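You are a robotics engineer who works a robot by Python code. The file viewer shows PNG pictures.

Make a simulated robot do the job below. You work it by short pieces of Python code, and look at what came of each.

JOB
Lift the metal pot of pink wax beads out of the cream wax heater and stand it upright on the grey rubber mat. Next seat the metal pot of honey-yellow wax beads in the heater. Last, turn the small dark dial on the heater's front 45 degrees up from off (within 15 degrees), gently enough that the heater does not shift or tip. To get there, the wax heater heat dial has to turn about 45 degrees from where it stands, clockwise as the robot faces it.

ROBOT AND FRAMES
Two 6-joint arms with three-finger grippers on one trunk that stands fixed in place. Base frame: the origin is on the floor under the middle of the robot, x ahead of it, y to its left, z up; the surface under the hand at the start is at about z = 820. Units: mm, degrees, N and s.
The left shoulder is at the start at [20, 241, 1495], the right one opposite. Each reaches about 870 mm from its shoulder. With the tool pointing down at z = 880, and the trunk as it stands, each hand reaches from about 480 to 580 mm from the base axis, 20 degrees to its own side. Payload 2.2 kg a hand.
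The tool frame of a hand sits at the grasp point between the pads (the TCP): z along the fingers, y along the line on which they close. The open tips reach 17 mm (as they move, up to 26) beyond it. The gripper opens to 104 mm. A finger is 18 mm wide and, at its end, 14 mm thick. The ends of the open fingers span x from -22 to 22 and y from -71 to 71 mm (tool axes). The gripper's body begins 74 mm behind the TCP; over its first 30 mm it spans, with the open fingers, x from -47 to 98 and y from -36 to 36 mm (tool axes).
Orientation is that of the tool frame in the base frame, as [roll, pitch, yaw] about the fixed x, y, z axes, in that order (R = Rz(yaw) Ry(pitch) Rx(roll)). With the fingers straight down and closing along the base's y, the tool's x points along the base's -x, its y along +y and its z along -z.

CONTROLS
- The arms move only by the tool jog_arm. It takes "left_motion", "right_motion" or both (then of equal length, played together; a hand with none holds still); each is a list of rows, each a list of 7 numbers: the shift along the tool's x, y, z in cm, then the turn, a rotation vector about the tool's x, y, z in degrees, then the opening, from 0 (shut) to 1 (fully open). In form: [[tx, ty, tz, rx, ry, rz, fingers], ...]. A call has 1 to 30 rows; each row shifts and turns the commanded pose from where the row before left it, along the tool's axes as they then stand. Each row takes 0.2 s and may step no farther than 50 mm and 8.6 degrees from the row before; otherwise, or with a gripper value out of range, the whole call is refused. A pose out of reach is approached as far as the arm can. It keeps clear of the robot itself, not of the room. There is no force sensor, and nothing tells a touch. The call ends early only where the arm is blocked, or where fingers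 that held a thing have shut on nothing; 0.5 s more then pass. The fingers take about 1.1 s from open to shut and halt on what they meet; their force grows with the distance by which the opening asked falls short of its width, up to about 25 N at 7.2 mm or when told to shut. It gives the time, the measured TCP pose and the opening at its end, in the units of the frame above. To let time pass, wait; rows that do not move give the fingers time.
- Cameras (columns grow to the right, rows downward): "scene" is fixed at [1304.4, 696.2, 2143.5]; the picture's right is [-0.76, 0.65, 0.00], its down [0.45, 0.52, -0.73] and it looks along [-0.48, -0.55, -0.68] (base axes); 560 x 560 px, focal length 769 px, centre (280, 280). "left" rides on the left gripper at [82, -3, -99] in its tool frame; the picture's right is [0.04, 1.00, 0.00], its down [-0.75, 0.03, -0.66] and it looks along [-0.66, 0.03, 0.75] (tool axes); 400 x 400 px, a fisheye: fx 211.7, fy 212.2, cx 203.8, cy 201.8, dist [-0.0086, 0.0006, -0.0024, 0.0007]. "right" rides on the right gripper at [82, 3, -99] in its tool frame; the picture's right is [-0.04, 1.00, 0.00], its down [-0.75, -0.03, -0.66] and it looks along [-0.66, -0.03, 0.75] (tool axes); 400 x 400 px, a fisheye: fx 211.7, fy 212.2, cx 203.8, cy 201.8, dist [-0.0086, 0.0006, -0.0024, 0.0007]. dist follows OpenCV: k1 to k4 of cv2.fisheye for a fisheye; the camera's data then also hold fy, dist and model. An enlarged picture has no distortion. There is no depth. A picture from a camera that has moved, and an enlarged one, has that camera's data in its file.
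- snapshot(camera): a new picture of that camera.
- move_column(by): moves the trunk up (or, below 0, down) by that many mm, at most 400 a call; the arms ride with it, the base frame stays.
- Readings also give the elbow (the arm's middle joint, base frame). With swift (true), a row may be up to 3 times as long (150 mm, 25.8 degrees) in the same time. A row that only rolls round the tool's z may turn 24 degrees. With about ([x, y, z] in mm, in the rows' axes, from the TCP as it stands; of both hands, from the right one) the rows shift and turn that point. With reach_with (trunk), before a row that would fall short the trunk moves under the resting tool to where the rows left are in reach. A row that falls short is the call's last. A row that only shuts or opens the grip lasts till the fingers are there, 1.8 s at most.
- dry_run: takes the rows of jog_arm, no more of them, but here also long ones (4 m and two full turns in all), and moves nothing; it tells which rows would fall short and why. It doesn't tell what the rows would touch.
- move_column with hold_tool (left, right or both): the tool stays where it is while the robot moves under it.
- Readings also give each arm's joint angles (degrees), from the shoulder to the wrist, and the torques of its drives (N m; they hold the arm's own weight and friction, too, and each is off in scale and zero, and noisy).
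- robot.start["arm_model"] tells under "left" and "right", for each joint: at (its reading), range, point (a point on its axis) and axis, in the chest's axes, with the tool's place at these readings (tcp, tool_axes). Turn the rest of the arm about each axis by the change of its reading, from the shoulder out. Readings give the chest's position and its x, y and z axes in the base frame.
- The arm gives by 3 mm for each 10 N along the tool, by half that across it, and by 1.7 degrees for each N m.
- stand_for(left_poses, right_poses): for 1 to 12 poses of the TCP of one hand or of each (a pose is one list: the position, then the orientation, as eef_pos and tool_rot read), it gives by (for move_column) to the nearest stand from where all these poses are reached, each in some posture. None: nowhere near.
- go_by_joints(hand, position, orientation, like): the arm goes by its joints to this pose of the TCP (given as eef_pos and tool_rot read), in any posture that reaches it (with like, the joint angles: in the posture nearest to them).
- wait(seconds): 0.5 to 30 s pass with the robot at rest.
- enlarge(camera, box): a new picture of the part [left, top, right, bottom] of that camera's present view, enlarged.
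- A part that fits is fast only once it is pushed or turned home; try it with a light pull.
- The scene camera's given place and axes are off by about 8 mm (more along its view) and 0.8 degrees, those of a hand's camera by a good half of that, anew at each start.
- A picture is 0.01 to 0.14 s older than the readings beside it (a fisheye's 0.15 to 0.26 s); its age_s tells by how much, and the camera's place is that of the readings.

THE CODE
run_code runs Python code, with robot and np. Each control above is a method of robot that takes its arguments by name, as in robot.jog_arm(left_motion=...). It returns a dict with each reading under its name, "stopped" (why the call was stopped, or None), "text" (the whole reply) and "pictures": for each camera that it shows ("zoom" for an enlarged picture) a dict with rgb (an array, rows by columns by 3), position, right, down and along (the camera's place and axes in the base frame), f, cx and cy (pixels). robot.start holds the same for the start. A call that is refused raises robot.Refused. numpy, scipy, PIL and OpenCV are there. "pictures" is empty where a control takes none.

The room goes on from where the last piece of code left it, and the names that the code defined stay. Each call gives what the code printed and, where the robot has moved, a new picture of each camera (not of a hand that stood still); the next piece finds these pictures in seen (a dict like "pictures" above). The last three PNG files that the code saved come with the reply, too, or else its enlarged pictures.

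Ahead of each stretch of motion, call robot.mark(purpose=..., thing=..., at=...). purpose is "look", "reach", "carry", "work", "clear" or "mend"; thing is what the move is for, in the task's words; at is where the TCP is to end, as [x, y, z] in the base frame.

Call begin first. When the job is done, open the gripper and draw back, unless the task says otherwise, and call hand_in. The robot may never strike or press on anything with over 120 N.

Request:
begin()

```text
The code runs in /workdir/runs/start0.
time_s: 0.0
left_eef_pos: [500.0, 242.0, 982.7]
left_tool_rot: [180.0, -0.1, -179.9]
left_opening: 104.1
left_joint angles: [23.0, 0.0, 0.0, 73.3, 0.0, -96.2, 0.0]
left_joint torques: [13.2, -0.01, 2.17, 9.11, -0.1, -0.18, -0.14]
left_elbow: [180.2, 241.5, 1189.8]
right_eef_pos: [358.2, -420.8, 1175.5]
right_tool_rot: [-180.0, 0.0, -179.9]
right_opening: 104.0
right_joint angles: [-40.3, 127.4, 0.0, 117.0, 101.0, -38.0, 35.8]
right_joint torques: [13.05, 9.3, 0.32, -1.75, 0.14, 0.01, 0.01]
right_elbow: [177.7, -515.9, 1634.4]
trunk travel left (down, up): [-687.0, 55.0]
chest position: [1.0, 0.2, 1495.1]
chest axes: [[1.0, 0.0004, -0.0011], [-0.0004, 1.0, 0.0001], [0.0011, -0.0001, 1.0]]
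at 0 s; pictures: scene, right, left
```

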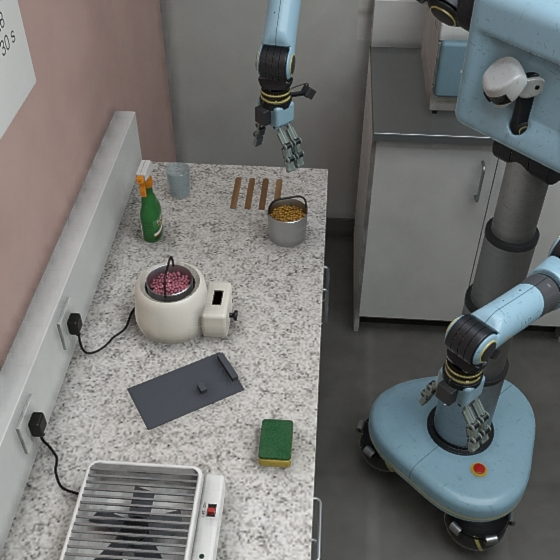

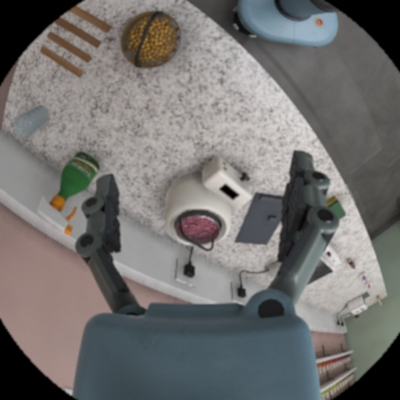

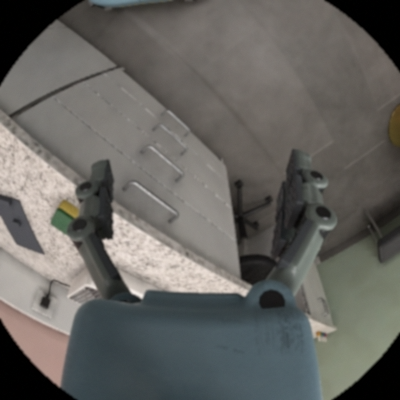

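```python
from PIL import Image
import cv2, json
s=robot.start
for k,v in s.items():
    if k not in('pictures','text'): print(k,v)
for c,p in s['pictures'].items():
    print(c,{k:v for k,v in p.items() if k!='rgb'})
z=robot.enlarge(camera='scene',box=[120,240,260,380])
print(z['text'])
z1=z['pictures']['zoom']
print({k:v for k,v in z1.items() if k!='rgb'}, z1['rgb'].shape)
z2=robot.enlarge(camera='scene',box=[240,170,335,265])['pictures']['zoom']
z3=robot.enlarge(camera='scene',box=[115,320,255,460])['pictures']['zoom']
```

```text
stopped None
time_s 0.0
left_eef_pos [500.0, 242.0, 982.7]
left_tool_rot [180.0, -0.1, -179.9]
left_opening 104.1
left_joint angles [23.0, 0.0, 0.0, 73.3, 0.0, -96.2, 0.0]
left_joint torques [13.2, -0.01, 2.17, 9.11, -0.1, -0.18, -0.14]
left_elbow [180.2, 241.5, 1189.8]
right_eef_pos [358.2, -420.8, 1175.5]
right_tool_rot [-180.0, 0.0, -179.9]
right_opening 104.0
right_joint angles [-40.3, 127.4, 0.0, 117.0, 101.0, -38.0, 35.8]
right_joint torques [13.05, 9.3, 0.32, -1.75, 0.14, 0.01, 0.01]
right_elbow [177.7, -515.9, 1634.4]
trunk travel left (down, up) [-687.0, 55.0]
chest position [1.0, 0.2, 1495.1]
chest axes [[1.0, 0.0004, -0.0011], [-0.0004, 1.0, 0.0001], [0.0011, -0.0001, 1.0]]
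arm_model {'left': {'at': [23.03, 0.02, 0.0, 73.26, 0.02, -96.24, 0.03], 'range': [[-66.0, 170.0], [-23.0, 147.0], [0.0, 0.0], [2.0, 144.0], [-164.0, 164.0], [-115.0, 115.0], [-172.0, 172.0]], 'point': [[19.5, 170.4, 0.2], [19.5, 241.4, 0.2], [59.8, 241.4, -94.5], [181.8, 241.4, -303.7], [286.0, 241.4, -322.8], [500.1, 241.5, -299.1], [500.1, 241.5, -354.1]], 'axis': [[0.0, -1.0, 0.0001], [0.9202, 0.0, 0.3916], [0.0, 0.0, 0.0], [0.0001, -1.0, -0.0002], [-0.9939, -0.0001, -0.1099], [0.0001, -1.0, 0.0002], [-0.0012, 0.0002, 1.0]], 'slides': [False, False, False, False, False, False, False], 'tcp': [500.3, 241.4, -511.3], 'tool_axes': [[-1.0, -0.0007, -0.0012], [-0.0007, 1.0, -0.0002], [0.0012, -0.0002, -1.0]]}, 'right': {'at': [-40.34, 127.45, 0.0, 117.03, 101.04, -37.96, 35.82], 'range': [[-66.0, 170.0], [-23.0, 147.0], [0.0, 0.0], [2.0, 144.0], [-164.0, 164.0], [-115.0, 115.0], [-172.0, 172.0]], 'point': [[19.5, -170.0, 0.3], [19.5, -241.0, 0.3], [60.0, -322.8, 48.0], [177.7, -513.5, 139.7], [249.6, -498.4, 63.5], [357.4, -420.7, -106.0], [357.5, -420.7, -161.0]], 'axis': [[0.0, -1.0, 0.0001], [-0.7624, 0.0001, 0.6471], [0.0, 0.0, 0.0], [0.5137, 0.6081, 0.6052], [0.5004, 0.3607, -0.7871], [0.5856, -0.8106, 0.0009], [0.0022, 0.0005, -1.0]], 'slides': [False, False, False, False, False, False, False], 'tcp': [357.9, -420.6, -318.2], 'tool_axes': [[-1.0, -0.0005, -0.0022], [-0.0005, 1.0, 0.0005], [0.0022, 0.0005, -1.0]]}}
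scene {'position': array([1304.4,  696.2, 2143.5]), 'right': array([-0.7565,  0.654 ,  0.    ]), 'down': array([ 0.447 ,  0.5171, -0.73  ]), 'along': array([-0.4774, -0.5523, -0.6835]), 'f': 769.3, 'cx': 280.0, 'cy': 280.0, 'age_s': 0.082}
right {'position': array([ 277.4, -415.7, 1276.8]), 'right': array([0.0374, 0.9993, 0.001 ]), 'down': array([ 0.7531, -0.0288,  0.6573]), 'along': array([ 0.6569, -0.0239, -0.7536]), 'f': 211.7, 'cx': 203.8, 'cy': 201.8, 'fy': 212.2, 'dist': array([-0.0086,  0.0006, -0.0024,  0.0007]), 'model': 'fisheye', 'age_s': 0.178}
left {'position': array([ 419.1,  237.6, 1083.2]), 'right': array([-4.110e-02,  9.992e-01, -9.000e-04]), 'down': array([0.7552, 0.0316, 0.6548]), 'along': array([ 0.6542,  0.0262, -0.7558]), 'f': 211.7, 'cx': 203.8, 'cy': 201.8, 'fy': 212.2, 'dist': array([-0.0086,  0.0006, -0.0024,  0.0007]), 'model': 'fisheye', 'age_s': 0.258}
4.00 times; it has an f, cx and cy of its own
{'position': array([1304.4,  696.2, 2143.5]), 'right': array([-0.7565,  0.654 ,  0.    ]), 'down': array([ 0.447 ,  0.5171, -0.73  ]), 'along': array([-0.4774, -0.5523, -0.6835]), 'f': 3077.2, 'cx': 640.0, 'cy': 160.0, 'age_s': 0.082} (560, 560, 3)
at 0 s; pictures: 002_zoom.png, 003_zoom.png, 004_zoom.png
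```

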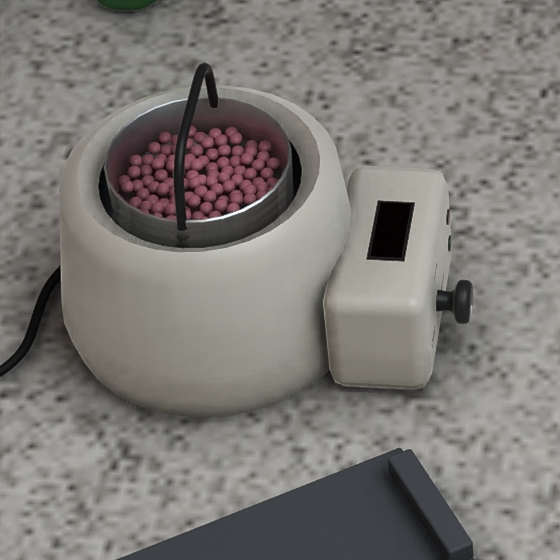

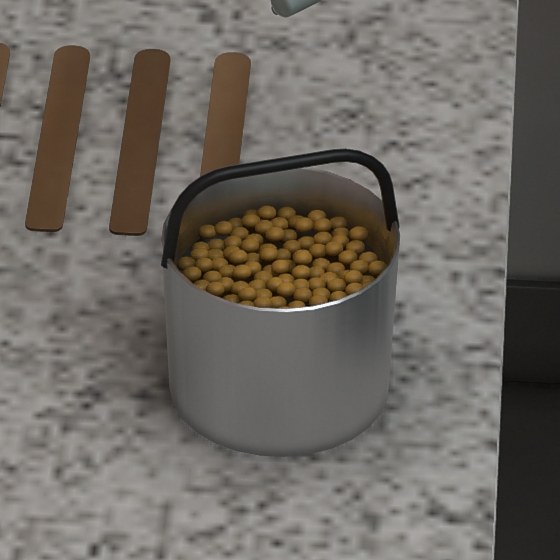

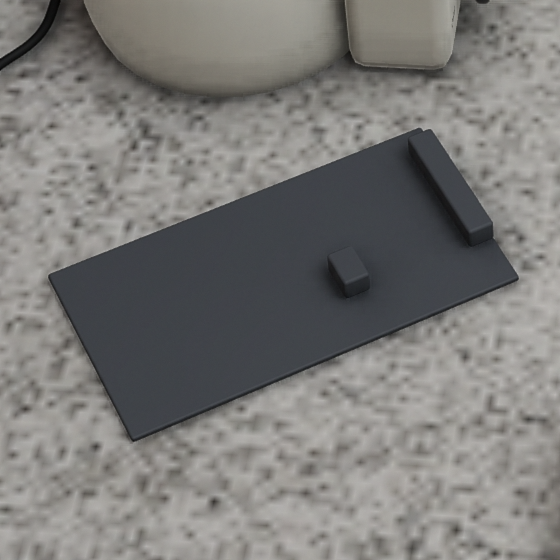

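```python
r1=robot.enlarge(camera='right',box=[155,145,265,255])['pictures']['zoom']
r2=robot.enlarge(camera='right',box=[110,0,190,80])['pictures']['zoom']
r3=robot.enlarge(camera='right',box=[210,170,300,260])['pictures']['zoom']
for r in (r1,r2,r3): print({k:v for k,v in r.items() if k!='rgb'}, r['rgb'].shape)
```

```text
{'position': array([ 277.4, -415.7, 1276.8]), 'right': array([0.0374, 0.9993, 0.001 ]), 'down': array([ 0.7531, -0.0288,  0.6573]), 'along': array([ 0.6569, -0.0239, -0.7536]), 'f': 731.0, 'cx': 176.2, 'cy': 206.6, 'age_s': 0.178} (400, 400, 3)
{'position': array([ 277.4, -415.7, 1276.8]), 'right': array([0.0374, 0.9993, 0.001 ]), 'down': array([ 0.7531, -0.0288,  0.6573]), 'along': array([ 0.6569, -0.0239, -0.7536]), 'f': 411.6, 'cx': 370.5, 'cy': 667.4, 'age_s': 0.178} (400, 400, 3)
{'position': array([ 277.4, -415.7, 1276.8]), 'right': array([0.0374, 0.9993, 0.001 ]), 'down': array([ 0.7531, -0.0288,  0.6573]), 'along': array([ 0.6569, -0.0239, -0.7536]), 'f': 843.0, 'cx': -25.2, 'cy': 140.1, 'age_s': 0.178} (400, 400, 3)
at 0 s; pictures: 005_zoom.png, 006_zoom.png, 007_zoom.png
```

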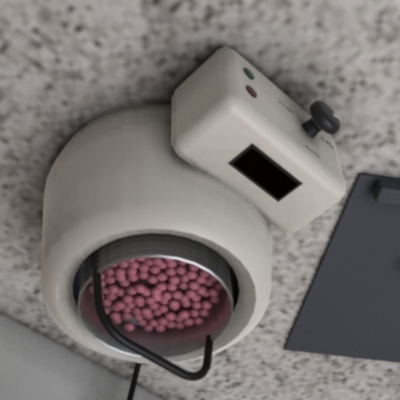

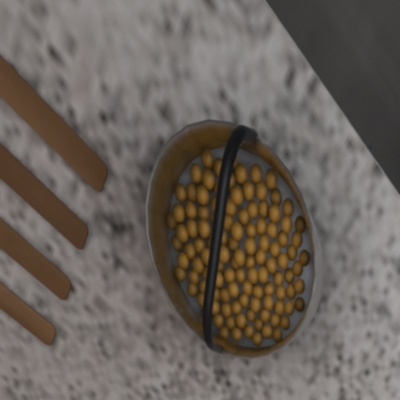

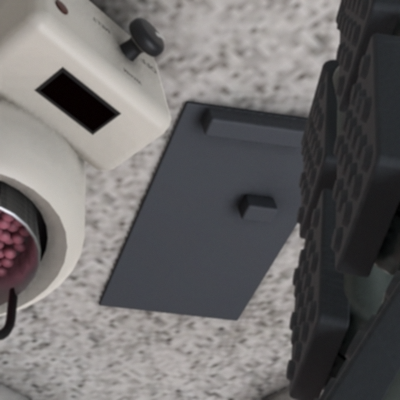

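```python
np.set_printoptions(precision=1,suppress=True,linewidth=150)
def ray(p,u,v):
    if p.get('model')=='fisheye':
        K=np.array([[p['f'],0,p['cx']],[0,p['fy'],p['cy']],[0,0,1]])
        xd=(u-p['cx'])/p['f']; yd=(v-p['cy'])/p['fy']; td=np.hypot(xd,yd)
        k=p['dist']; t=td
        for _ in range(30):
            t=t-(t*(1+k[0]*t**2+k[1]*t**4+k[2]*t**6+k[3]*t**8)-td)/(1+3*k[0]*t**2+5*k[1]*t**4+7*k[2]*t**6+9*k[3]*t**8)
        x,y,z=np.sin(t)*xd/max(td,1e-9),np.sin(t)*yd/max(td,1e-9),np.cos(t)
    else:
        x,y,z=(u-p['cx'])/p['f'],(v-p['cy'])/p['f'],1
    d=x*np.array(p['right'])+y*np.array(p['down'])+z*np.array(p['along'])
    return np.array(p['position'],float),d/np.linalg.norm(d)
def proj(p,P):
    d=np.array(P,float)-p['position']
    x,y,z=d@p['right'],d@p['down'],d@p['along']
    if p.get('model')=='fisheye':
        r=np.hypot(x,y); t=np.arctan2(r,z); k=p['dist']
        td=t*(1+k[0]*t**2+k[1]*t**4+k[2]*t**6+k[3]*t**8)
        return np.stack([p['cx']+p['f']*td*x/r,p['cy']+p['fy']*td*y/r],-1)
    return np.stack([p['cx']+p['f']*x/z,p['cy']+p['f']*y/z],-1)
def onz(p,u,v,z):
    o,d=ray(p,u,v); return o+d*(z-o[2])/d[2]
def tri(*obs):
    A=np.zeros((3,3));b=np.zeros(3);R=[]
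    for p,u,v in obs:
        o,d=ray(p,u,v);M=np.eye(3)-np.outer(d,d);A+=M;b+=M@o;R.append((o,M))
    X=np.linalg.solve(A,b)
    return X,[round(float(np.linalg.norm(M@(X-o))),1) for o,M in R]
S0=robot.start['pictures']['scene'];R0=robot.start['pictures']['right'];L0=robot.start['pictures']['left']
print('mat far-right', tri((z3,49,276),(r3,100,303)))
print('mat far-left', tri((z3,133,439),(r3,237,319)))
print('mat near-right', tri((z3,423,128),(r3,186,101)))
print('display', tri((z1,379,201),(r1,229,163)),tri((z1,415,202),(r1,252,144)),tri((z1,406,261),(r1,301,183)),tri((z1,367,259),(r1,278,202)))
print('dial', tri((z1,464,301),(r1,324,117)))
print('pink ends',tri((z1,214,104),(r1,96,258)),tri((z1,182,232),(r1,209,338)))
print('yellow ends',tri((z2,168,265),(r2,216,347)),tri((z2,394,226),(r2,253,135)))
for n,(u,v) in dict(a=(49,276),b=(133,439),c=(423,128),d=(518,278)).items(): print(n,onz(z3,u,v,822))
for n,(u,v) in dict(a=(100,303),b=(237,319),c=(186,101)).items(): print(n,onz(r3,u,v,822))
print('counter edge',onz(S0,328,170,820),onz(S0,311,555,820))
```

```text
mat far-right (array([ 861.9, -328.2,  822.2]), [1.8, 1.8])
mat far-left (array([ 888. , -207.1,  823.1]), [1.8, 1.8])
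mat near-right (array([ 642.1, -281.4,  821.2]), [2.8, 2.8])
display (array([ 571.5, -389.5,  894.5]), [2.8, 2.8]) (array([ 556.4, -374.8,  894.8]), [2.9, 2.9]) (array([ 590.2, -340.4,  894.3]), [3.4, 3.4]) (array([ 606.2, -355.4,  895. ]), [3.0, 3.0])
dial (array([ 563.3, -322.2,  856.8]), [2.8, 2.8])
pink ends (array([ 617.8, -480.7,  935. ]), [0.6, 0.6]) (array([ 695.7, -404.5,  938.9]), [3.7, 3.7])
yellow ends (array([ 292.1, -526.7,  892.4]), [4.0, 4.0]) (array([ 197.2, -479.5,  892.1]), [2.1, 2.1])
a [ 861.3 -326.3  822. ]
b [ 886.9 -206.   822. ]
c [ 641.2 -278.1  822. ]
d [ 668.6 -157.8  822. ]
a [ 864.  -329.3  822. ]
b [ 891.2 -207.6  822. ]
c [ 643.7 -283.5  822. ]
counter edge [ -40.6 -641.7  820. ] [816.6 218.2 820. ]
at 0 s; pictures: none, as the robot has not moved
```

```python
z4=robot.enlarge(camera='scene',box=[135,245,205,315])['pictures']['zoom']
z5=robot.enlarge(camera='scene',box=[190,275,260,345])['pictures']['zoom']
r4=robot.enlarge(camera='right',box=[215,150,265,200])['pictures']['zoom']
```

```text
at 0 s; pictures: 008_zoom.png, 009_zoom.png, 010_zoom.png
```

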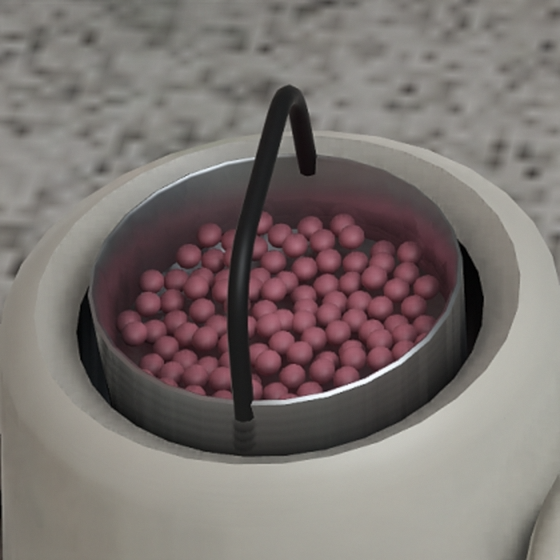

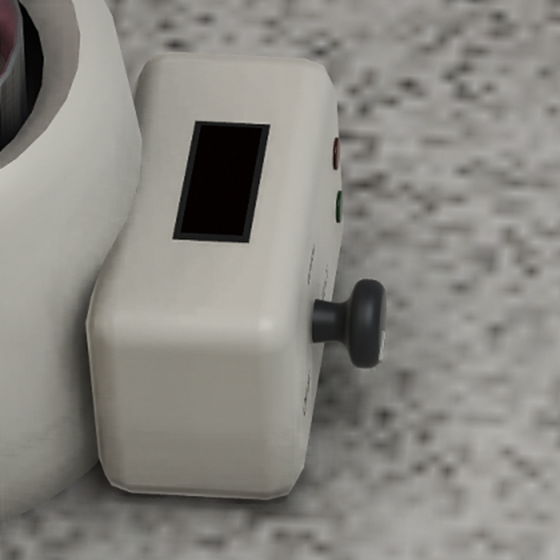

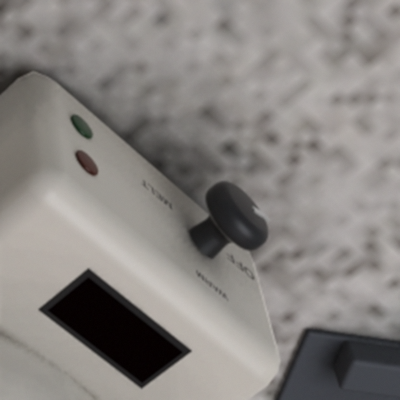

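```python
from scipy.optimize import least_squares
def circ_res(obs,c,r):
    out=[]
    for p,pts in obs:
        for u,v in pts:
            X=onz(p,u,v,c[2]); out.append(np.hypot(*(X[:2]-c[:2]))-r)
    return np.array(out)
def fitc(obs,x0,z=None):
    if z is None:
        s=least_squares(lambda x:circ_res(obs,x[:3],x[3]),x0); return s.x,np.std(s.fun)
    s=least_squares(lambda x:circ_res(obs,np.r_[x[:2],z],x[2]),[x0[0],x0[1],x0[3]]); return s.x,np.std(s.fun)
pk_s=(z4,[(90,288),(103,240),(133,207),(185,175),(245,158),(335,158),(400,180),(445,220),(462,265),(450,310),(418,349),(370,380),(310,398),(215,401),(150,378),(105,335)])
pk_r=(r1,[(77,304),(88,277),(120,260),(160,255),(200,265),(226,287),(233,310),(220,340),(170,358),(125,352),(88,330)])
print('pink rim',fitc([pk_s,pk_r],[657,-442,940,53]))
hw_s=(z4,[(47,315),(62,255),(110,197),(180,155),(260,135),(350,135),(430,160),(495,210),(521,275),(505,340),(455,400),(380,443),(290,462),(200,458),(120,428),(65,378)])
print('heater lip',fitc([hw_s],[657,-442,940,70],z=930))
ye_s=(z2,[(164,240),(180,275),(215,298),(275,310),(330,305),(375,282),(398,245),(385,200),(345,176),(290,167),(230,176)])
ye_r=(r2,[(147,205),(158,157),(185,128),(215,121),(275,155),(305,205),(322,265),(315,315),(290,343),(255,356),(195,330),(162,275)])
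print('yel rim',fitc([ye_s,ye_r],[245,-503,895,53]))
print('yel base',fitc([(z2,[(172,398),(190,428),(230,449),(280,456),(330,446),(370,423),(387,392)])],[245,-503,895,53],z=820))
print('dial face',tri((z5,376,323),(r4,243,210)),'dial root',tri((z5,314,321),(r4,203,243)),'mark',tri((z5,383,345),(r4,259,211)))
print('led red',tri((z5,336,154),(r4,87,162)),'green',tri((z5,339,206),(r4,81,126)))
D=[tri((z5,195,121),(r4,39,309)),tri((z5,270,124),(r4,89,268)),tri((z5,249,243),(r4,191,350)),tri((z5,172,239),(r4,142,388))]
for d in D: print(d)
a=(D[2][0]-D[1][0])+(D[3][0]-D[0][0]); print(np.degrees(np.arctan2(a[1],a[0])))
for p,pp in((z5,[(195,121),(270,124),(249,243),(172,239)]),(r4,[(39,309),(89,268),(191,350),(142,388)])):
    Q=[onz(p,*q,894.5) for q in pp]; a=Q[2]-Q[1]+Q[3]-Q[0]; print(np.degrees(np.arctan2(a[1],a[0])),np.mean(Q,0))
def onplane(p,u,v,P,n):
    o,d=ray(p,u,v); return o+d*((P-o)@n)/(d@n)
# handles: triangulate curves
def curve_tri(pa,A,pb,B):
    B=np.array(B,float); BB=np.concatenate([np.linspace(B[i],B[i+1],30) for i in range(len(B)-1)])
    for a in A:
        best=min((tri((pa,*a),(pb,*b)) for b in BB),key=lambda t:np.linalg.norm(np.cross(t[0]-ray(pa,*a)[0],ray(pa,*a)[1])))
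        print(a,best)
print('pink');
A=np.array([617.8,-480.7,937]);B=np.array([695.7,-404.5,937]);n=np.cross(B-A,[0,0,1]);n/=np.linalg.norm(n)
for q in [(96,258),(98,300),(104,320),(120,338),(150,355),(180,372),(196,377),(206,365),(209,338)]: 
    X=onplane(r1,*q,A,n);print(q,X,proj(z4,X))
print('yellow')
A=np.array([292.1,-526.7,892.4]);B=np.array([197.2,-479.5,892.1]);n=np.cross(B-A,[0,0,1]);n/=np.linalg.norm(n)
for q in [(168,265),(176,215),(190,190),(215,175),(280,164),(340,155),(365,159),(382,178),(394,226)]: 
    X=onplane(z2,*q,A,n);print(q,X,proj(r2,X))
```

```text
pink rim (array([ 658.3, -440.4,  945.3,   52.8]), np.float64(2.401073202787473))
heater lip (array([ 651.2, -445.1,   68.8]), np.float64(0.7658549450835094))
yel rim (array([ 246.7, -499.5,  899.8,   52.9]), np.float64(2.069664158151623))
yel base (array([ 250.7, -493.6,   49.5]), np.float64(0.47072424751770153))
dial face (array([ 561.7, -320. ,  856.9]), [2.4, 2.4]) dial root (array([ 574.8, -332.4,  856.9]), [2.3, 2.3]) mark (array([ 564.2, -313.9,  854.1]), [2.5, 2.5])
led red (array([ 533.5, -373.9,  868.3]), [2.6, 2.6]) green (array([ 533.5, -374.2,  846.3]), [2.6, 2.6])
(array([ 571.8, -390.2,  894.4]), [2.6, 2.6])
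(array([ 556.1, -374.7,  894.5]), [2.6, 2.6])
(array([ 590.8, -339.9,  894.3]), [2.7, 2.7])
(array([ 606.6, -355.3,  894.7]), [2.6, 2.6])
45.065820303016544
45.10424897790066 [ 580.4 -362.2  894.5]
45.00546341343517 [ 583.4 -366.9  894.5]
pink
(96, 258) [ 617.5 -481.   935.9] [306.1 163.2]
(98, 300) [ 621.2 -477.4  969.5] [291.8  88.7]
(104, 320) [ 625.5 -473.1  982.2] [283.5  69.4]
(120, 338) [ 635.2 -463.7  988.8] [272.4  83.1]
(150, 355) [ 653.1 -446.2  988.6] [255.6 142.2]
(180, 372) [ 672.  -427.7  988.4] [237.7 205.8]
(196, 377) [ 682.5 -417.4  985. ] [228.7 250.6]
(206, 365) [ 689.7 -410.4  970.1] [227.2 314.5]
(209, 338) [ 692.7 -407.5  944.5] [233.8 391.4]
yellow
(168, 265) [ 288.7 -525.   890.1] [221.4 336.2]
(176, 215) [ 285.2 -523.2  917.3] [211.6 331.5]
(190, 190) [ 279.4 -520.4  929.8] [207.8 320.5]
(215, 175) [ 269.2 -515.3  935.9] [208.1 298.8]
(280, 164) [ 242.8 -502.2  936.4] [216.8 235.9]
(340, 155) [ 218.3 -490.   936.2] [226.6 168.6]
(365, 159) [ 208.  -484.9  931.9] [233.2 139.7]
(382, 178) [ 200.8 -481.3  919.9] [242.  124.6]
(394, 226) [ 195.2 -478.5  891.8] [255.8 125. ]
at 0 s; pictures: none, as the robot has not moved
```

```python
from scipy.spatial.transform import Rotation as Rot, Slerp
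for n,q in dict(b1=(346,297),b2=(370,290),b3=(329,266),l1=(472,246),l2=(493,240),l3=(408,150)).items(): print(n,onz(z3,*q,822))
print('block top',tri((z3,329,254),(r3,247,207)))
def rpy(R): return Rot.from_matrix(R).as_euler('xyz',degrees=True)
def Rm(e): return Rot.from_euler('xyz',e,degrees=True).as_matrix()
def Rz(a): return Rot.from_euler('z',a,degrees=True).as_matrix()
def Ry(a): return Rot.from_euler('y',a,degrees=True).as_matrix()
def Rx(a): return Rot.from_euler('x',a,degrees=True).as_matrix()
Rd=np.diag([-1.,1,-1])
for tilt in (0,10,20,30,40,45,50,60):
    R=Ry(-tilt)@Rd
    try:
        r=robot.stand_for(right_poses=[[812,-254,942]+list(rpy(R))])
        print(tilt,R[:,2],r['text'])
    except robot.Refused as e: print(e)
```

```text
b1 [ 747.3 -208.7  822. ]
b2 [ 734.6 -204.   822. ]
b3 [ 741.6 -232.   822. ]
l1 [ 673.6 -191.8  822. ]
l2 [ 662.3 -187.6  822. ]
l3 [ 657.8 -270.5  822. ]
block top (array([ 740.4, -229.2,  833. ]), [1.9, 1.9])
0 [ 0.  0. -1.] by: None
10 [ 0.2  0.  -1. ] by: None
20 [ 0.3  0.  -0.9] by: None
30 [ 0.5  0.  -0.9] by: None
40 [ 0.6  0.  -0.8] by: -500.0
45 [ 0.7  0.  -0.7] by: -500.0
50 [ 0.8  0.  -0.6] by: -600.0
60 [ 0.9  0.  -0.5] by: -600.0
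at 0 s; pictures: scene
```

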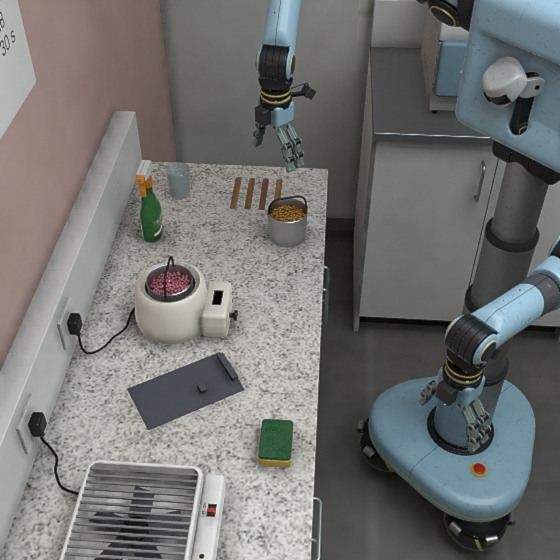

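```python
AM=robot.start['arm_model']
IDX=[0,1,3,4,5,6]
def fk(side,q,chest,allp=False):
    m=AM[side]; R=np.eye(3); t=np.zeros(3); pts=[]
    for i in range(7):
        p=np.array(m['point'][i]); pts.append(R@p+t+chest)
        if i==2: continue
        a=np.array(m['axis'][i]); a/=np.linalg.norm(a)
        Ri=cv2.Rodrigues(a*np.radians(q[i]-m['at'][i]))[0]
        t=t+R@(p-Ri@p); R=R@Ri
    P=R@np.array(m['tcp'])+t+chest; Rt=R@np.array(m['tool_axes']).T
    return (P,Rt,pts) if allp else (P,Rt)
def ik(side,P,R,chest,q0):
    rg=np.array(AM[side]['range'])[IDX]
    def full(x): q=np.zeros(7); q[IDX]=x; return q
    def f(x):
        p,r=fk(side,full(x),chest); return np.r_[p-P,200*cv2.Rodrigues(R.T@r)[0].ravel()]
    s=least_squares(f,np.clip(np.array(q0,float)[IDX],rg[:,0]+.01,rg[:,1]-.01),bounds=(rg[:,0],rg[:,1]),max_nfev=60)
    return full(s.x),np.linalg.norm(s.fun)
rng=np.random.default_rng(0)
def allik(side,P,R,chest,n=25):
    rg=np.array(AM[side]['range']); out=[]
    for _ in range(n):
        q,e=ik(side,np.array(P,float),R,chest,rng.uniform(rg[:,0],rg[:,1]))
        if e<1 and not any(np.abs(q-o).max()<3 for o in out): out.append(q)
    return out
def TR(az,tilt,roll=0): return Rz(az)@Ry(-tilt)@Rd@Rz(roll)
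ch=np.array([1,0.2,1150.])
def show(name,side,P,R,ch):
    print(name)
    for q in allik(side,P,R,ch): print('    ',q,'elbow',fk(side,q,ch,True)[2][3])
import time;t0=time.time()
for roll in (0,180): show(f'pinkB roll{roll}','right',[657,-441,988],TR(45,45,roll),ch)
for roll in (90,-90): show(f'pinkA roll{roll}','right',[657,-441,988],TR(-45,45,roll),ch)
for roll in (0,180,90,-90): show(f'mat roll{roll}','right',[804,-252,944],TR(0,45,roll),ch)
for roll in (0,180): show(f'yel roll{roll}','right',[245,-502,941],TR(-26,20,roll),ch)
for roll in (0,180): show(f'yel-heater roll{roll}','right',[657,-441,988],TR(-26,20,roll),ch)
for side in ('right','left'): show('dial '+side,side,[552,-310,863],TR(-45,68,180),ch)
print(time.time()-t0)
```

```text
pinkB roll0
     [-60.2 146.    0.   55.5  34.8  53.8  83.6] elbow [ 282.5 -432.7 1265.2]
     [  57.5   34.     0.    55.5 -120.2   93.   125.1] elbow [ 276.9 -432.7 1023.3]
     [ -60.2  146.     0.    55.4 -145.2  -53.8  -96.4] elbow [ 282.6 -432.7 1265.2]
     [ 57.6  34.    0.   55.4  59.7 -93.  -54.9] elbow [ 277.  -432.6 1023.4]
pinkB roll180
     [  57.5   34.     0.    55.5 -120.3   93.   -54.9] elbow [ 277.  -432.7 1023.3]
     [-60.2 146.    0.   55.5  34.8  53.8 -96.4] elbow [ 282.5 -432.7 1265.3]
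     [ -60.2  146.     0.    55.5 -145.2  -53.8   83.6] elbow [ 282.6 -432.7 1265.3]
     [ 57.6  34.    0.   55.4  59.7 -93.  125.1] elbow [ 277.1 -432.6 1023.4]
pinkA roll90
     [ 48.9  13.    0.   81.8 -17.4 -93.9 120.8] elbow [ 292.4 -317.9  953.3]
     [ 48.8  13.    0.   81.8 162.6  94.  -59.1] elbow [ 292.4 -318.   953.2]
pinkA roll-90
     [ 48.9  13.    0.   81.8 -17.4 -93.9 -59.2] elbow [ 292.4 -318.   953.3]
     [ 48.8  13.    0.   81.9 162.6  94.  120.8] elbow [ 292.3 -318.   953.2]
mat roll0
     [ 64.2   1.1   0.   43.2   1.2 -62.4  -0.9] elbow [ 342.6 -247.2 1028.2]
mat roll180
mat roll90
     [ 64.2   1.1   0.   43.2   1.1 -62.4  89.1] elbow [ 342.6 -247.2 1028.2]
mat roll-90
     [ 64.2   1.1   0.   43.2   1.2 -62.4 -90.9] elbow [ 342.7 -247.2 1028.3]
yel roll0
yel roll180
yel-heater roll0
     [  62.5   19.     0.    62.2    5.2 -106.1   12.9] elbow [ 322.5 -352.4 1027.6]
yel-heater roll180
     [  62.5   19.     0.    62.1    5.2 -106.1 -167.1] elbow [ 322.6 -352.3 1027.7]
dial right
     [  11.3  -14.     0.   105.2  -58.6  -62.3 -138.3] elbow [ 115.7 -157.8  829.7]
     [ 11.3 -14.    0.  105.3 121.4  62.3  41.7] elbow [ 115.6 -157.8  829.7]
dial left
7.64030385017395
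at 0 s; pictures: none, as the robot has not moved
```

```python
def sf(*PR):
    try: return robot.stand_for(right_poses=[list(map(float,P))+list(map(float,rpy(R))) for P,R in PR])['text']
    except robot.Refused as e: return str(e)
for tilt in (40,45,50,55,60):
  print(tilt,[sf(([804,-252,944],TR(0,tilt,roll))) for roll in (0,-90,90)])
print('pinkB',sf(([657,-441,988],TR(45,45,0))),'pinkA',sf(([657,-441,988],TR(-45,45,-90))))
print('yel',[sf(([245,-502,941],TR(-26,t,0))) for t in (0,10,20,30,40)])
print('yelH',[sf(([657,-441,988],TR(-26,t,0))) for t in (0,10,20,30,40)])
print('both',[sf(([245,-502,941],TR(-26,t,0)),([657,-441,988],TR(-26,t,0))) for t in (0,10,20,30,40)])
print('dial',sf(([552,-310,863],TR(-45,68,180))))
for cz in (1250,1300,1350,1400):
    ch=np.array([1,.2,cz]);print('=====',cz)
    for t in (20,30):
        show(f'yel t{t}','right',[245,-502,941],TR(-26,t,0),ch)
        show(f'yelH t{t}','right',[657,-441,988],TR(-26,t,0),ch)
    show('dial','right',[552,-310,863],TR(-45,68,180),ch)
```

```text
40 ['by: -500.0', 'by: -500.0', 'by: -500.0']
45 ['by: -500.0', 'by: -500.0', 'by: -500.0']
50 ['by: -500.0', 'by: -500.0', 'by: -500.0']
55 ['by: -600.0', 'by: -600.0', 'by: -600.0']
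60 ['by: -600.0', 'by: -600.0', 'by: -600.0']
pinkB by: -400.0 pinkA by: -300.0
yel ['by: 0.0', 'by: 0.0', 'by: 0.0', 'by: 0.0', 'by: 0.0']
yelH ['by: None', 'by: -300.0', 'by: -300.0', 'by: -400.0', 'by: -300.0']
both ['by: None', 'by: None', 'by: None', 'by: None', 'by: None']
dial by: -100.0
===== 1250
yel t20
yelH t20
     [ 53.   18.8   0.   61.3   6.9 -96.   14.6] elbow [ 298.2 -351.5 1079. ]
yel t30
yelH t30
     [ 45.4  19.2   0.   72.6   5.7 -90.3  17. ] elbow [ 272.8 -353.8 1044.6]
dial
     [   7.6  -11.1    0.    91.7  -64.9  -53.8 -120.8] elbow [  95.5 -174.9  920.5]
     [  7.6 -11.1   0.   91.7 115.1  53.9  59.2] elbow [  95.4 -174.8  920.5]
===== 1300
yel t20
yelH t20
     [ 49.6  18.3   0.   58.3   7.  -89.7  15. ] elbow [ 288.4 -348.7 1112.4]
yel t30
yelH t30
     [ 41.9  18.6   0.   69.5   5.4 -83.8  17.7] elbow [ 260.6 -350.1 1078.6]
dial
     [  7.7  -9.7   0.   82.8 110.   50.4  69.6] elbow [  96.  -182.7  969.2]
     [   7.7   -9.7    0.    82.8  -70.   -50.4 -110.4] elbow [  96.  -182.7  969.2]
===== 1350
yel t20
yelH t20
     [ 47.5  17.6   0.   53.2   6.8 -82.5  15.1] elbow [ 282.2 -344.5 1151.6]
yel t30
yelH t30
     [ 39.5  17.7   0.   64.7   4.8 -76.6  18.1] elbow [ 252.  -345.  1117.4]
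dial
     [  9.2  -8.5   0.   71.9 -76.6 -47.6 -98.5] elbow [ 104.9 -189.8 1020.2]
     [  9.2  -8.5   0.   71.9 103.4  47.6  81.5] elbow [ 104.8 -189.7 1020.2]
===== 1400
yel t20
yelH t20
     [ 46.9  16.7   0.   45.4   6.3 -74.1  14.9] elbow [ 281.5 -339.1 1198. ]
yel t30
yelH t30
     [ 38.3  16.6   0.   57.9   3.9 -68.6  18.3] elbow [ 248.5 -338.9 1161.3]
dial
     [ 12.6  -7.5   0.   57.9 -85.3 -45.9 -84.2] elbow [ 124.6 -196.1 1074.9]
     [12.6 -7.5  0.  58.  94.7 46.  95.8] elbow [ 124.6 -196.1 1074.9]
at 0 s; pictures: scene
```

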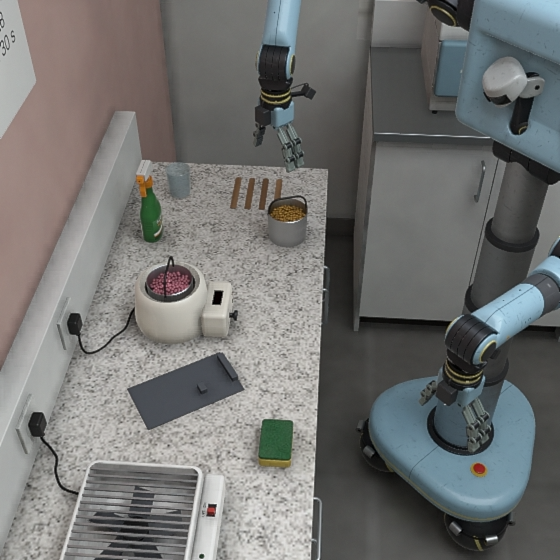

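```python
print('bottle base',onz(S0,152,236,820),'top',tri((S0,144,163),(R0,45,207)))
qn=[40,20,0,70,0,-70,0]
for cz in (1400,1430,1460):
    ch=np.array([1,.2,cz]);print('=====',cz)
    for t in (25,30,35,40):
        print(t,'yel',*[ik('right',np.array([245,-502,z]),TR(-26,t,0),ch,qn) for z in (941,1000)])
        print(t,'   H',ik('right',np.array([657,-441,988]),TR(-20,t,0),ch,qn))
    print('dial',ik('right',np.array([552,-310,863]),TR(-45,68,180),ch,[12,-7,0,58,-85,-45,-84]))
for cz in (1180,1210,1240):
    ch=np.array([1,.2,cz]);print('=====',cz)
    for t in (40,43,46):
        print(t,'mat',ik('right',np.array([804,-252,944]),TR(0,t,0),ch,qn),'pink',ik('right',np.array([657,-441,988]),TR(45,t,0),ch,qn),ik('right',np.array([657,-441,1085]),TR(45,t,0),ch,qn))
```

```text
bottle base [ 526.7 -728.2  820. ] top (array([ 502.5, -755.1, 1024.4]), [5.0, 5.0])
===== 1400
25 yel (array([-61.5,  90. ,   0. , 120.9,   8.7, -44.6, 106.3]), np.float64(16.475116438480256)) (array([-53.7,  90. ,   0. , 128.9,  17.6, -60.7, 100.1]), np.float64(50.85513445145178))
25    H (array([ 41.8,  17.7,   0. ,  52.9,   9. , -71.3,   9.9]), np.float64(0.0007150630314809808))
30 yel (array([-65. ,  90. ,   0. , 121.8,  -3.4, -46.6, 115.8]), np.float64(12.972275335075196)) (array([-58.8,  90. ,   0. , 130.2,   4.7, -62.1, 109.2]), np.float64(48.16678485256256))
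30    H (array([ 37.8,  17.8,   0. ,  58.4,   8.4, -67.8,  11.4]), np.float64(4.98798976161204e-13))
35 yel (array([-66. ,  86.7,   0. , 122.1, -12. , -48.3, 118.9]), np.float64(8.010435043596233)) (array([-63.6,  90. ,   0. , 130.6,  -6.9, -63.8, 117.2]), np.float64(43.53728803251057))
35    H (array([ 34.2,  17.9,   0. ,  62.7,   7.4, -63.7,  13.1]), np.float64(2.3437142008433856e-13))
40 yel (array([-66. ,  82. ,   0. , 122.1, -19.7, -49.1, 119.6]), np.float64(2.638802061763942)) (array([-66. ,  87.7,   0. , 130.4, -15.8, -64.9, 120.6]), np.float64(37.451268029419836))
40    H (array([ 30.9,  17.9,   0. ,  66. ,   5.9, -59. ,  14.8]), np.float64(1.401625468808783e-12))
dial (array([ 12.6,  -7.5,   0. ,  57.9, -85.3, -45.9, -84.2]), np.float64(7.008127344043915e-13))
===== 1430
25 yel (array([-55.9,  77.9,   0. , 116.9,  13.4, -40.6,  89.5]), np.float64(3.606310639398066e-13)) (array([-58.1,  90. ,   0. , 124.8,  12.8, -52.4, 103.2]), np.float64(34.50622904453205))
25    H (array([ 42.1,  17. ,   0. ,  47.1,   8.5, -65.8,   9.4]), np.float64(2.4862092378303986e-12))
30 yel (array([-56. ,  73.4,   0. , 117.5,   3.9, -41.6,  92.3]), np.float64(0.002022651176761006)) (array([-62.4,  90. ,   0. , 125.8,   0.3, -54.1, 112.7]), np.float64(31.31063532540062))
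30    H (array([ 37.8,  17.1,   0. ,  53. ,   7.9, -62.5,  11.1]), np.float64(2.8421709430404007e-13))
35 yel (array([-55.6,  68.2,   0. , 117.5,  -5.1, -41.9,  93.9]), np.float64(3.0212691549237007e-13)) (array([-66. ,  89.6,   0. , 126.2, -10.4, -56. , 120. ]), np.float64(26.258951457724372))
35    H (array([ 34.2,  17.1,   0. ,  57.4,   6.8, -58.4,  12.8]), np.float64(4.2537719614005497e-13))
40 yel (array([-55.2,  62.9,   0. , 117. , -14. , -41.6,  95.3]), np.float64(2.2914314707516465e-13)) (array([-66. ,  84.7,   0. , 126.1, -17.8, -56.7, 119.9]), np.float64(20.429819902776))
40    H (array([ 30.9,  17. ,   0. ,  60.8,   5.2, -53.7,  14.6]), np.float64(5.069008490528887e-11))
dial (array([ 16.2,  -6.9,   0. ,  46.8, -91.9, -45.7, -73.6]), np.float64(8.138738998739173e-13))
===== 1460
25 yel (array([-46.3,  61.1,   0. , 111.9,  18.6, -43.3,  67. ]), np.float64(2.5579538487363607e-13)) (array([-61.6,  90. ,   0. , 120.8,   8.5, -44.3, 106.4]), np.float64(15.81490678728938))
25    H (array([ 43.5,  16.2,   0. ,  39.4,   8.1, -59.4,   8.6]), np.float64(1.2710574864626038e-13))
30 yel (array([-47.7,  58.7,   0. , 112.3,   8.8, -41.2,  72.4]), np.float64(1.530555893832145e-13)) (array([-65.1,  90. ,   0. , 121.6,  -3.5, -46.3, 115.9]), np.float64(12.304960345775031))
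30    H (array([ 38.7,  16.3,   0. ,  46.2,   7.4, -56.6,  10.5]), np.float64(1.1382885756177522e-12))
35 yel (array([-48.6,  55.6,   0. , 112.2,  -1.2, -39.3,  77.3]), np.float64(2.49399488080602e-13)) (array([-66. ,  86.6,   0. , 122. , -12.1, -48.1, 118.9]), np.float64(7.35670649348201))
35    H (array([ 34.9,  16.3,   0. ,  51. ,   6.2, -52.7,  12.4]), np.float64(2.604892696897332e-13))
40 yel (array([-49.1,  52.1,   0. , 111.5, -11.5, -37.4,  82.1]), np.float64(2.0495186137532011e-13)) (array([-66. ,  82. ,   0. , 121.9, -19.8, -48.9, 119.6]), np.float64(2.0008437820275464))
40    H (array([ 31.6,  16.2,   0. ,  54.5,   4.5, -48.1,  14.4]), np.float64(3.8131724593878115e-13))
dial (array([  22.7,   -6.3,    0. ,   29.8, -100.9,  -47. ,  -59.2]), np.float64(8.676771314227237e-13))
===== 1180
40 mat (array([ 68.2,   1. ,   0. ,  31.9,   1. , -60. ,  -1. ]), np.float64(1.6077746776921858e-13)) pink (array([ 57.3,  32.2,   0. ,  53.5,  54.2, -93.6, -56.4]), np.float64(2.5421149729252077e-13)) (array([  68.4,   31.9,    0. ,   52. ,   50.8, -102. ,  -52.8]), np.float64(3.2155493553843715e-13))
43 mat (array([ 64.5,   1.1,   0. ,  37.9,   1.1, -59.5,  -1. ]), np.float64(4.5176215499860845e-12)) pink (array([ 55.7,  33.2,   0. ,  54.3,  58. , -91.7, -56.6]), np.float64(2.8421709430404007e-13)) (array([  66.6,   33. ,    0. ,   53.5,   54.7, -100.1,  -52.3]), np.float64(2.3437142008433856e-13))
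46 mat (array([ 61.5,   1.1,   0. ,  42.5,   1.2, -58.1,  -0.9]), np.float64(3.606310639398066e-13)) pink (array([ 54.2,  34.1,   0. ,  55. ,  61.7, -89.6, -57. ]), np.float64(4.1382633578908315e-13)) (array([ 64.8,  34. ,   0. ,  54.8,  58.5, -98.1, -51.9]), np.float64(3.639754730461873e-13))
===== 1210
40 mat (array([ 67.6,   1. ,   0. ,  27.6,   1.1, -55.2,  -1.1]), np.float64(2.2914314707516465e-13)) pink (array([ 54.7,  32. ,   0. ,  52.4,  54.7, -90.8, -58.3]), np.float64(1.1368683772161603e-13)) (array([ 64.5,  32.2,   0. ,  53.3,  52.2, -99.6, -53.5]), np.float64(3.2155493553843715e-13))
43 mat (array([ 63.6,   1. ,   0. ,  34.4,   1.2, -55. ,  -1. ]), np.float64(0.0024286775355035575)) pink (array([ 53.2,  32.9,   0. ,  53.1,  58.5, -88.9, -58.7]), np.float64(3.7637040252882e-12)) (array([ 62.8,  33.3,   0. ,  54.5,  56. , -97.6, -53.2]), np.float64(5.362597410144533e-13))
46 mat (array([ 60.4,   1.1,   0. ,  39.3,   1.3, -53.8,  -1. ]), np.float64(2.6812987050722663e-13)) pink (array([ 51.8,  33.7,   0. ,  53.7,  62.2, -86.9, -59.3]), np.float64(0.0007535048244928325)) (array([ 61.1,  34.3,   0. ,  55.6,  59.8, -95.5, -53.1]), np.float64(3.9382275817135387e-13))
===== 1240
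40 mat (array([ 69. ,   1. ,   0. ,  19.3,   1.2, -48.3,  -1.3]), np.float64(3.0212691549237007e-13)) pink (array([ 52.7,  31.5,   0. ,  50.6,  55.1, -87.8, -60.5]), np.float64(0.0019324739501253966)) (array([ 61. ,  32.3,   0. ,  53.8,  53.2, -97. , -54.6]), np.float64(2.5421149729252077e-13))
43 mat (array([ 63.6,   1. ,   0. ,  28.9,   1.3, -49.6,  -1.2]), np.float64(3.7812625054272275e-13)) pink (array([ 51.3,  32.4,   0. ,  51.2,  58.8, -86. , -61.2]), np.float64(0.0006998185572573482)) (array([ 59.4,  33.4,   0. ,  54.9,  57. , -95. , -54.5]), np.float64(5.115907697472721e-13))
46 mat (array([ 60.1,   1. ,   0. ,  34.6,   1.3, -48.7,  -1.1]), np.float64(0.0025492189259497)) pink (array([ 49.9,  33.1,   0. ,  51.6,  62.6, -84.1, -62. ]), np.float64(3.26540580689313e-13)) (array([ 57.7,  34.3,   0. ,  55.8,  60.8, -92.9, -54.6]), np.float64(6.821210263296962e-13))
at 0 s; pictures: none, as the robot has not moved
```

```python
q0=np.array(robot.start['right_joint angles'])
for cz,P in ((1495,[600,-470,1130]),(1495,[615,-480,1175]),(1215,[620,-478,1050])):
    ch=np.array([1,.2,cz])
    qs,e=ik('right',np.array([358.2,-420.8,1175.5]),Rd,ch,q0)
    qe,e2=ik('right',np.array(P),TR(45,45,0),ch,[52,33,0,53,60,-88,-58])
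    print(cz,qs,e,qe,e2)
    for s in np.linspace(0,1,9):
        p,R,pts=fk('right',qs+(qe-qs)*s,ch,True); print('  ',p,np.round(R[:,2]*100),'wrist',pts[5],'elbow',pts[3])
```

```text
1495 [-40.6 127.4   0.  117.  101.  -37.9  35.9] 9.443537991180705e-13 [ 35.1  36.8   0.   52.6  71.3 -76.  -70.5] 1.1368683772161603e-13
   [ 358.2 -420.8 1175.5] [   0.   -0. -100.] wrist [ 358.2 -420.8 1387.7] elbow [ 179.2 -513.4 1634. ]
   [ 412.6 -484.6 1212.8] [ 19.  -1. -98.] wrist [ 372.8 -482.6 1421.2] elbow [ 124.5 -549.  1608.9]
   [ 443.  -548.3 1241.4] [ 33.  -2. -94.] wrist [ 372.7 -543.8 1441.6] elbow [  81.  -572.7 1565.4]
   [ 457.1 -602.4 1251.5] [ 43.  -2. -90.] wrist [ 365.5 -598.2 1442.9] elbow [  54.6 -583.4 1509. ]
   [ 466.1 -637.3 1239.8] [ 50.   1. -87.] wrist [ 360.6 -639.4 1423.9] elbow [  48.7 -580.8 1446.8]
   [ 481.  -645.1 1210.3] [ 54.   8. -84.] wrist [ 367.2 -661.6 1388.6] elbow [  64.  -564.9 1386.6]
   [ 509.1 -620.1 1173.4] [ 55.  19. -81.] wrist [ 391.5 -660.  1345.4] elbow [  98.4 -536.3 1336.2]
   [ 550.9 -560.9 1142.5] [ 55.  33. -77.] wrist [ 435.  -631.8 1305.5] elbow [ 147.1 -496.3 1301.9]
   [ 600. -470. 1130.] [ 50.  50. -71.] wrist [ 493.9 -576.2 1280. ] elbow [ 203.5 -446.3 1287.9]
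1495 [-40.6 127.4   0.  117.  101.  -37.9  35.9] 9.443537991180705e-13 [ 40.9  37.6   0.   51.   69.4 -80.1 -68.7] 3.410605131648481e-13
   [ 358.2 -420.8 1175.5] [   0.   -0. -100.] wrist [ 358.2 -420.8 1387.7] elbow [ 179.2 -513.4 1634. ]
   [ 415.7 -487.4 1218.2] [ 19.  -2. -98.] wrist [ 374.3 -483.3 1426.3] elbow [ 123.3 -548.8 1610.6]
   [ 447.2 -553.8 1252.7] [ 34.  -4. -94.] wrist [ 374.7 -545.6 1451.9] elbow [  79.6 -572.4 1568. ]
   [ 461.4 -610.2 1268. ] [ 44.  -4. -90.] wrist [ 367.4 -601.2 1458.1] elbow [  54.3 -583.3 1512. ]
   [ 470.6 -646.8 1260.6] [ 51.  -1. -86.] wrist [ 363.  -643.9 1443.4] elbow [  51.1 -581.1 1450.6]
   [ 486.9 -655.2 1235.1] [ 55.   6. -84.] wrist [ 371.1 -667.6 1412.4] elbow [  70.3 -565.8 1392.4]
   [ 517.9 -630.3 1203. ] [ 56.  18. -81.] wrist [ 398.5 -667.5 1374.4] elbow [ 109.2 -538.2 1345.5]
   [ 563.2 -570.8 1178.8] [ 55.  33. -77.] wrist [ 446.1 -640.7 1341.4] elbow [ 162.2 -499.1 1316.6]
   [ 615. -480. 1175.] [ 50.  50. -71.] wrist [ 508.9 -586.2 1325. ] elbow [ 221.6 -450.1 1309.7]
1215 [ -0.8 134.5   0.  112.1 132.1 -74.   16.2] 1.6077746776921857e-12 [ 52.1  40.7   0.   60.3  67.2 -94.  -54.8] 3.410605131648481e-13
   [ 358.2 -420.8 1175.5] [   0.   -0. -100.] wrist [ 358.2 -420.8 1387.7] elbow [  54.1 -485.7 1455.3]
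   [ 384.7 -470.3 1196.7] [ 18.   6. -98.] wrist [ 346.5 -482.3 1405.1] elbow [  31.8 -529.4 1403.1]
   [ 405.5 -519.7 1204.7] [ 33.  11. -94.] wrist [ 335.2 -542.1 1403.7] elbow [  23.6 -561.1 1342.2]
   [ 425.4 -562.7 1197. ] [ 45.  15. -88.] wrist [ 330.6 -594.8 1384.1] elbow [  31.1 -579.5 1277.7]
   [ 449.7 -592.5 1174.5] [ 53.  20. -83.] wrist [ 338.1 -634.9 1349.8] elbow [  54.2 -583.7 1215.5]
   [ 482.1 -602.6 1141.3] [ 57.  26. -78.] wrist [ 361.1 -657.4 1306.8] elbow [  91.  -573.6 1160.8]
   [ 523.6 -588.  1104.4] [ 58.  33. -74.] wrist [ 400.3 -657.9 1262.4] elbow [ 138.2 -549.7 1118. ]
   [ 571.5 -546.3 1071.7] [ 56.  41. -72.] wrist [ 453.2 -633.9 1224.6] elbow [ 191.2 -512.8 1090.5]
   [ 620. -478. 1050.] [ 50.  50. -71.] wrist [ 513.9 -584.1 1200. ] elbow [ 244.6 -464.6 1079.7]
at 0 s; pictures: none, as the robot has not moved
```

```python
from scipy.interpolate import CubicSpline, PchipInterpolator
last=robot.start
def cur(r=None):
    r=r or last
    return np.array(r['right_eef_pos'],float),Rm(r['right_tool_rot'])
def rows_from(poses,P0,R0_):
    rows=[];P,R=np.array(P0,float),R0_
    for Pn,Rn,g in poses:
        Pn=np.array(Pn,float)
        rows.append([*map(float,R.T@(Pn-P)/10),*map(float,Rot.from_matrix(R.T@Rn).as_rotvec(degrees=True)),float(g)])
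        P,R=Pn,Rn
    return rows
def rep(r):
    global last; last=r
    print({k:r.get(k) for k in ('stopped','time_s','right_eef_pos','right_tool_rot','right_opening','right_joint angles','right_joint torques','chest position')})
P0,R_0=cur()
r=robot.dry_run(right_motion=rows_from([([804,-252,944],TR(0,45,0),1)],P0,R_0));print(r['text'])
```

```text
right hand would fall short: row 1 (row 1: joint 2 at its end (1 is at the shoulder); short by 439.0 mm and 37.0 degrees; the last pose is in reach with the trunk moved by -200.0 mm; with reach_with the robot looks for a place from which the rows are in reach)
at 0 s; pictures: scene
```

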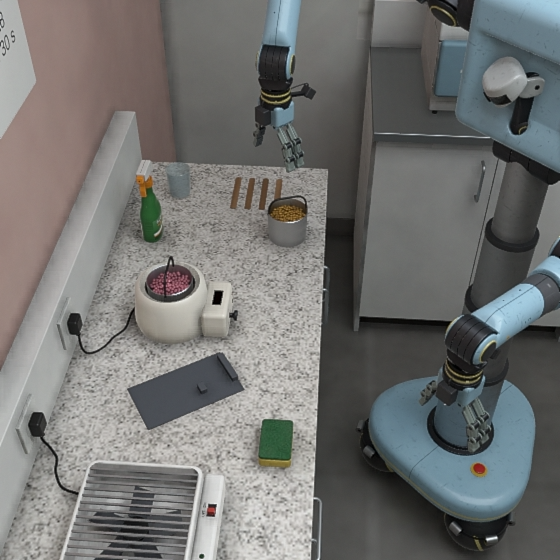

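```python
robot.mark(purpose='reach',thing='metal pot of pink wax beads',at=[656,-442,990])
r=robot.move_column(by=-280,hold_tool='right');rep(r);print(r['text'])
if r['stopped'] is None:
    r=robot.go_by_joints(hand='right',position=[622,-476,1045],orientation=list(map(float,rpy(TR(45,45,0)))),like=[52,40,0,60,67,-94,-55]);rep(r)
```

```text
{'stopped': None, 'time_s': 4.5, 'right_eef_pos': [358.5, -421.0, 1176.8], 'right_tool_rot': [179.9, 0.1, -180.0], 'right_opening': 104.0, 'right_joint angles': [5.4, 131.9, 0.0, 114.2, 130.2, -76.3, 18.2], 'right_joint torques': [9.23, 12.16, 0.27, -5.42, 0.19, -0.04, 0.02], 'chest position': [14.2, -0.9, 1215.4]}
time_s: 4.5
left_eef_pos: [500.2, 241.2, 702.7]
left_tool_rot: [180.0, -0.1, -179.9]
left_opening: 104.1
left_joint angles: [23.6, 0.0, 0.0, 77.1, 0.0, -97.7, 0.1]
left_joint torques: [13.42, -0.38, 2.45, 9.61, -0.15, -0.14, -0.15]
left_elbow: [182.8, 241.7, 904.7]
right_eef_pos: [358.5, -421.0, 1176.8]
right_tool_rot: [179.9, 0.1, -180.0]
right_opening: 104.0
right_joint angles: [5.4, 131.9, 0.0, 114.2, 130.2, -76.3, 18.2]
right_joint torques: [9.23, 12.16, 0.27, -5.42, 0.19, -0.04, 0.02]
right_elbow: [53.7, -496.3, 1444.8]
trunk travel left (down, up): [-407.0, 335.0]
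chest position: [14.2, -0.9, 1215.4]
chest axes: [[0.9986, 0.0, -0.0524], [0.0, 1.0, 0.0001], [0.0524, -0.0001, 0.9986]]
{'stopped': None, 'time_s': 8.7, 'right_eef_pos': [620.8, -476.9, 1044.5], 'right_tool_rot': [180.0, 45.1, -135.1], 'right_opening': 104.0, 'right_joint angles': [51.5, 42.4, 0.0, 64.9, 69.9, -93.3, -52.4], 'right_joint torques': [18.47, 9.97, 0.15, 6.91, 1.13, 0.69, 0.03], 'chest position': [14.2, -0.9, 1215.2]}
at 9 s; pictures: scene, right, left
```

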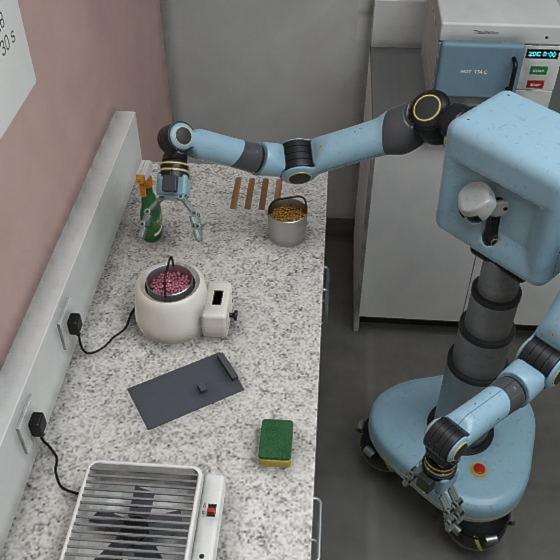

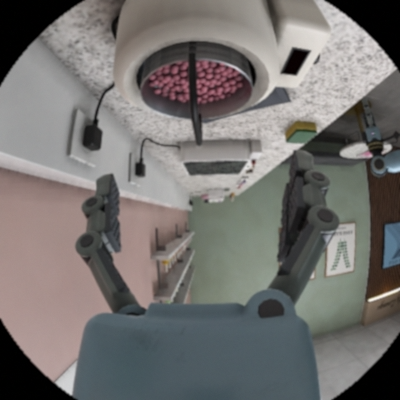

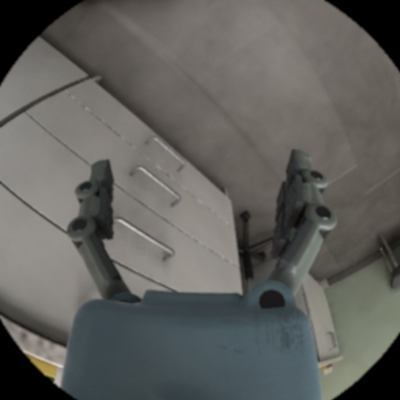

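```python
R1=seen['right'];S1=seen['scene'];pose1=cur();pose0=cur(robot.start)
r5=robot.enlarge(camera='right',box=[120,10,270,160])['pictures']['zoom']
r6=robot.enlarge(camera='right',box=[250,10,350,110])['pictures']['zoom']
z6=robot.enlarge(camera='scene',box=[125,160,218,253])['pictures']['zoom']
def circ(c,r,n=72):
    a=np.linspace(0,2*np.pi,n);return np.c_[c[0]+r*np.cos(a),c[1]+r*np.sin(a),np.full(n,c[2])]
def over(p,curves,name,sc=2):
    im=cv2.resize(np.ascontiguousarray(p['rgb']),None,fx=sc,fy=sc,interpolation=cv2.INTER_CUBIC)
    cols=[(255,0,0),(0,255,0),(0,128,255),(255,255,0),(255,0,255),(0,255,255)]
    for i,C in enumerate(curves):
        for u in np.atleast_2d(proj(p,np.atleast_2d(C))):
            if np.all(np.abs(u)<3000): cv2.circle(im,(int(round(u[0]*sc)),int(round(u[1]*sc))),1,cols[i%6],-1)
    Image.fromarray(im).save(name)
def handle(c,az):
    prof=np.array([(-53,-6),(-49,26),(-42,38),(-30,44),(0,44.5),(30,44),(42,38),(49,26),(53,-6)])
    pr=np.concatenate([np.linspace(prof[i],prof[i+1],5) for i in range(8)])
    return np.array(c)+np.outer(pr[:,0],Rz(az)[:,0])+np.outer(pr[:,1],[0,0,1])
c=[657.5,-441,944]
over(r5,[circ(c,52.5),handle(c,45)],'a.png')
over(r6,[np.array([d[0] for d in D])],'b.png')
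P,R=cur()
over(z6,[np.array([P+R@np.array(v) for v in [(0,0,0),(22,52,17),(-22,52,17),(9,-52,17),(-9,-52,17)]])],'c.png')
```

```text
at 9 s; pictures: a.png, b.png, c.png
```

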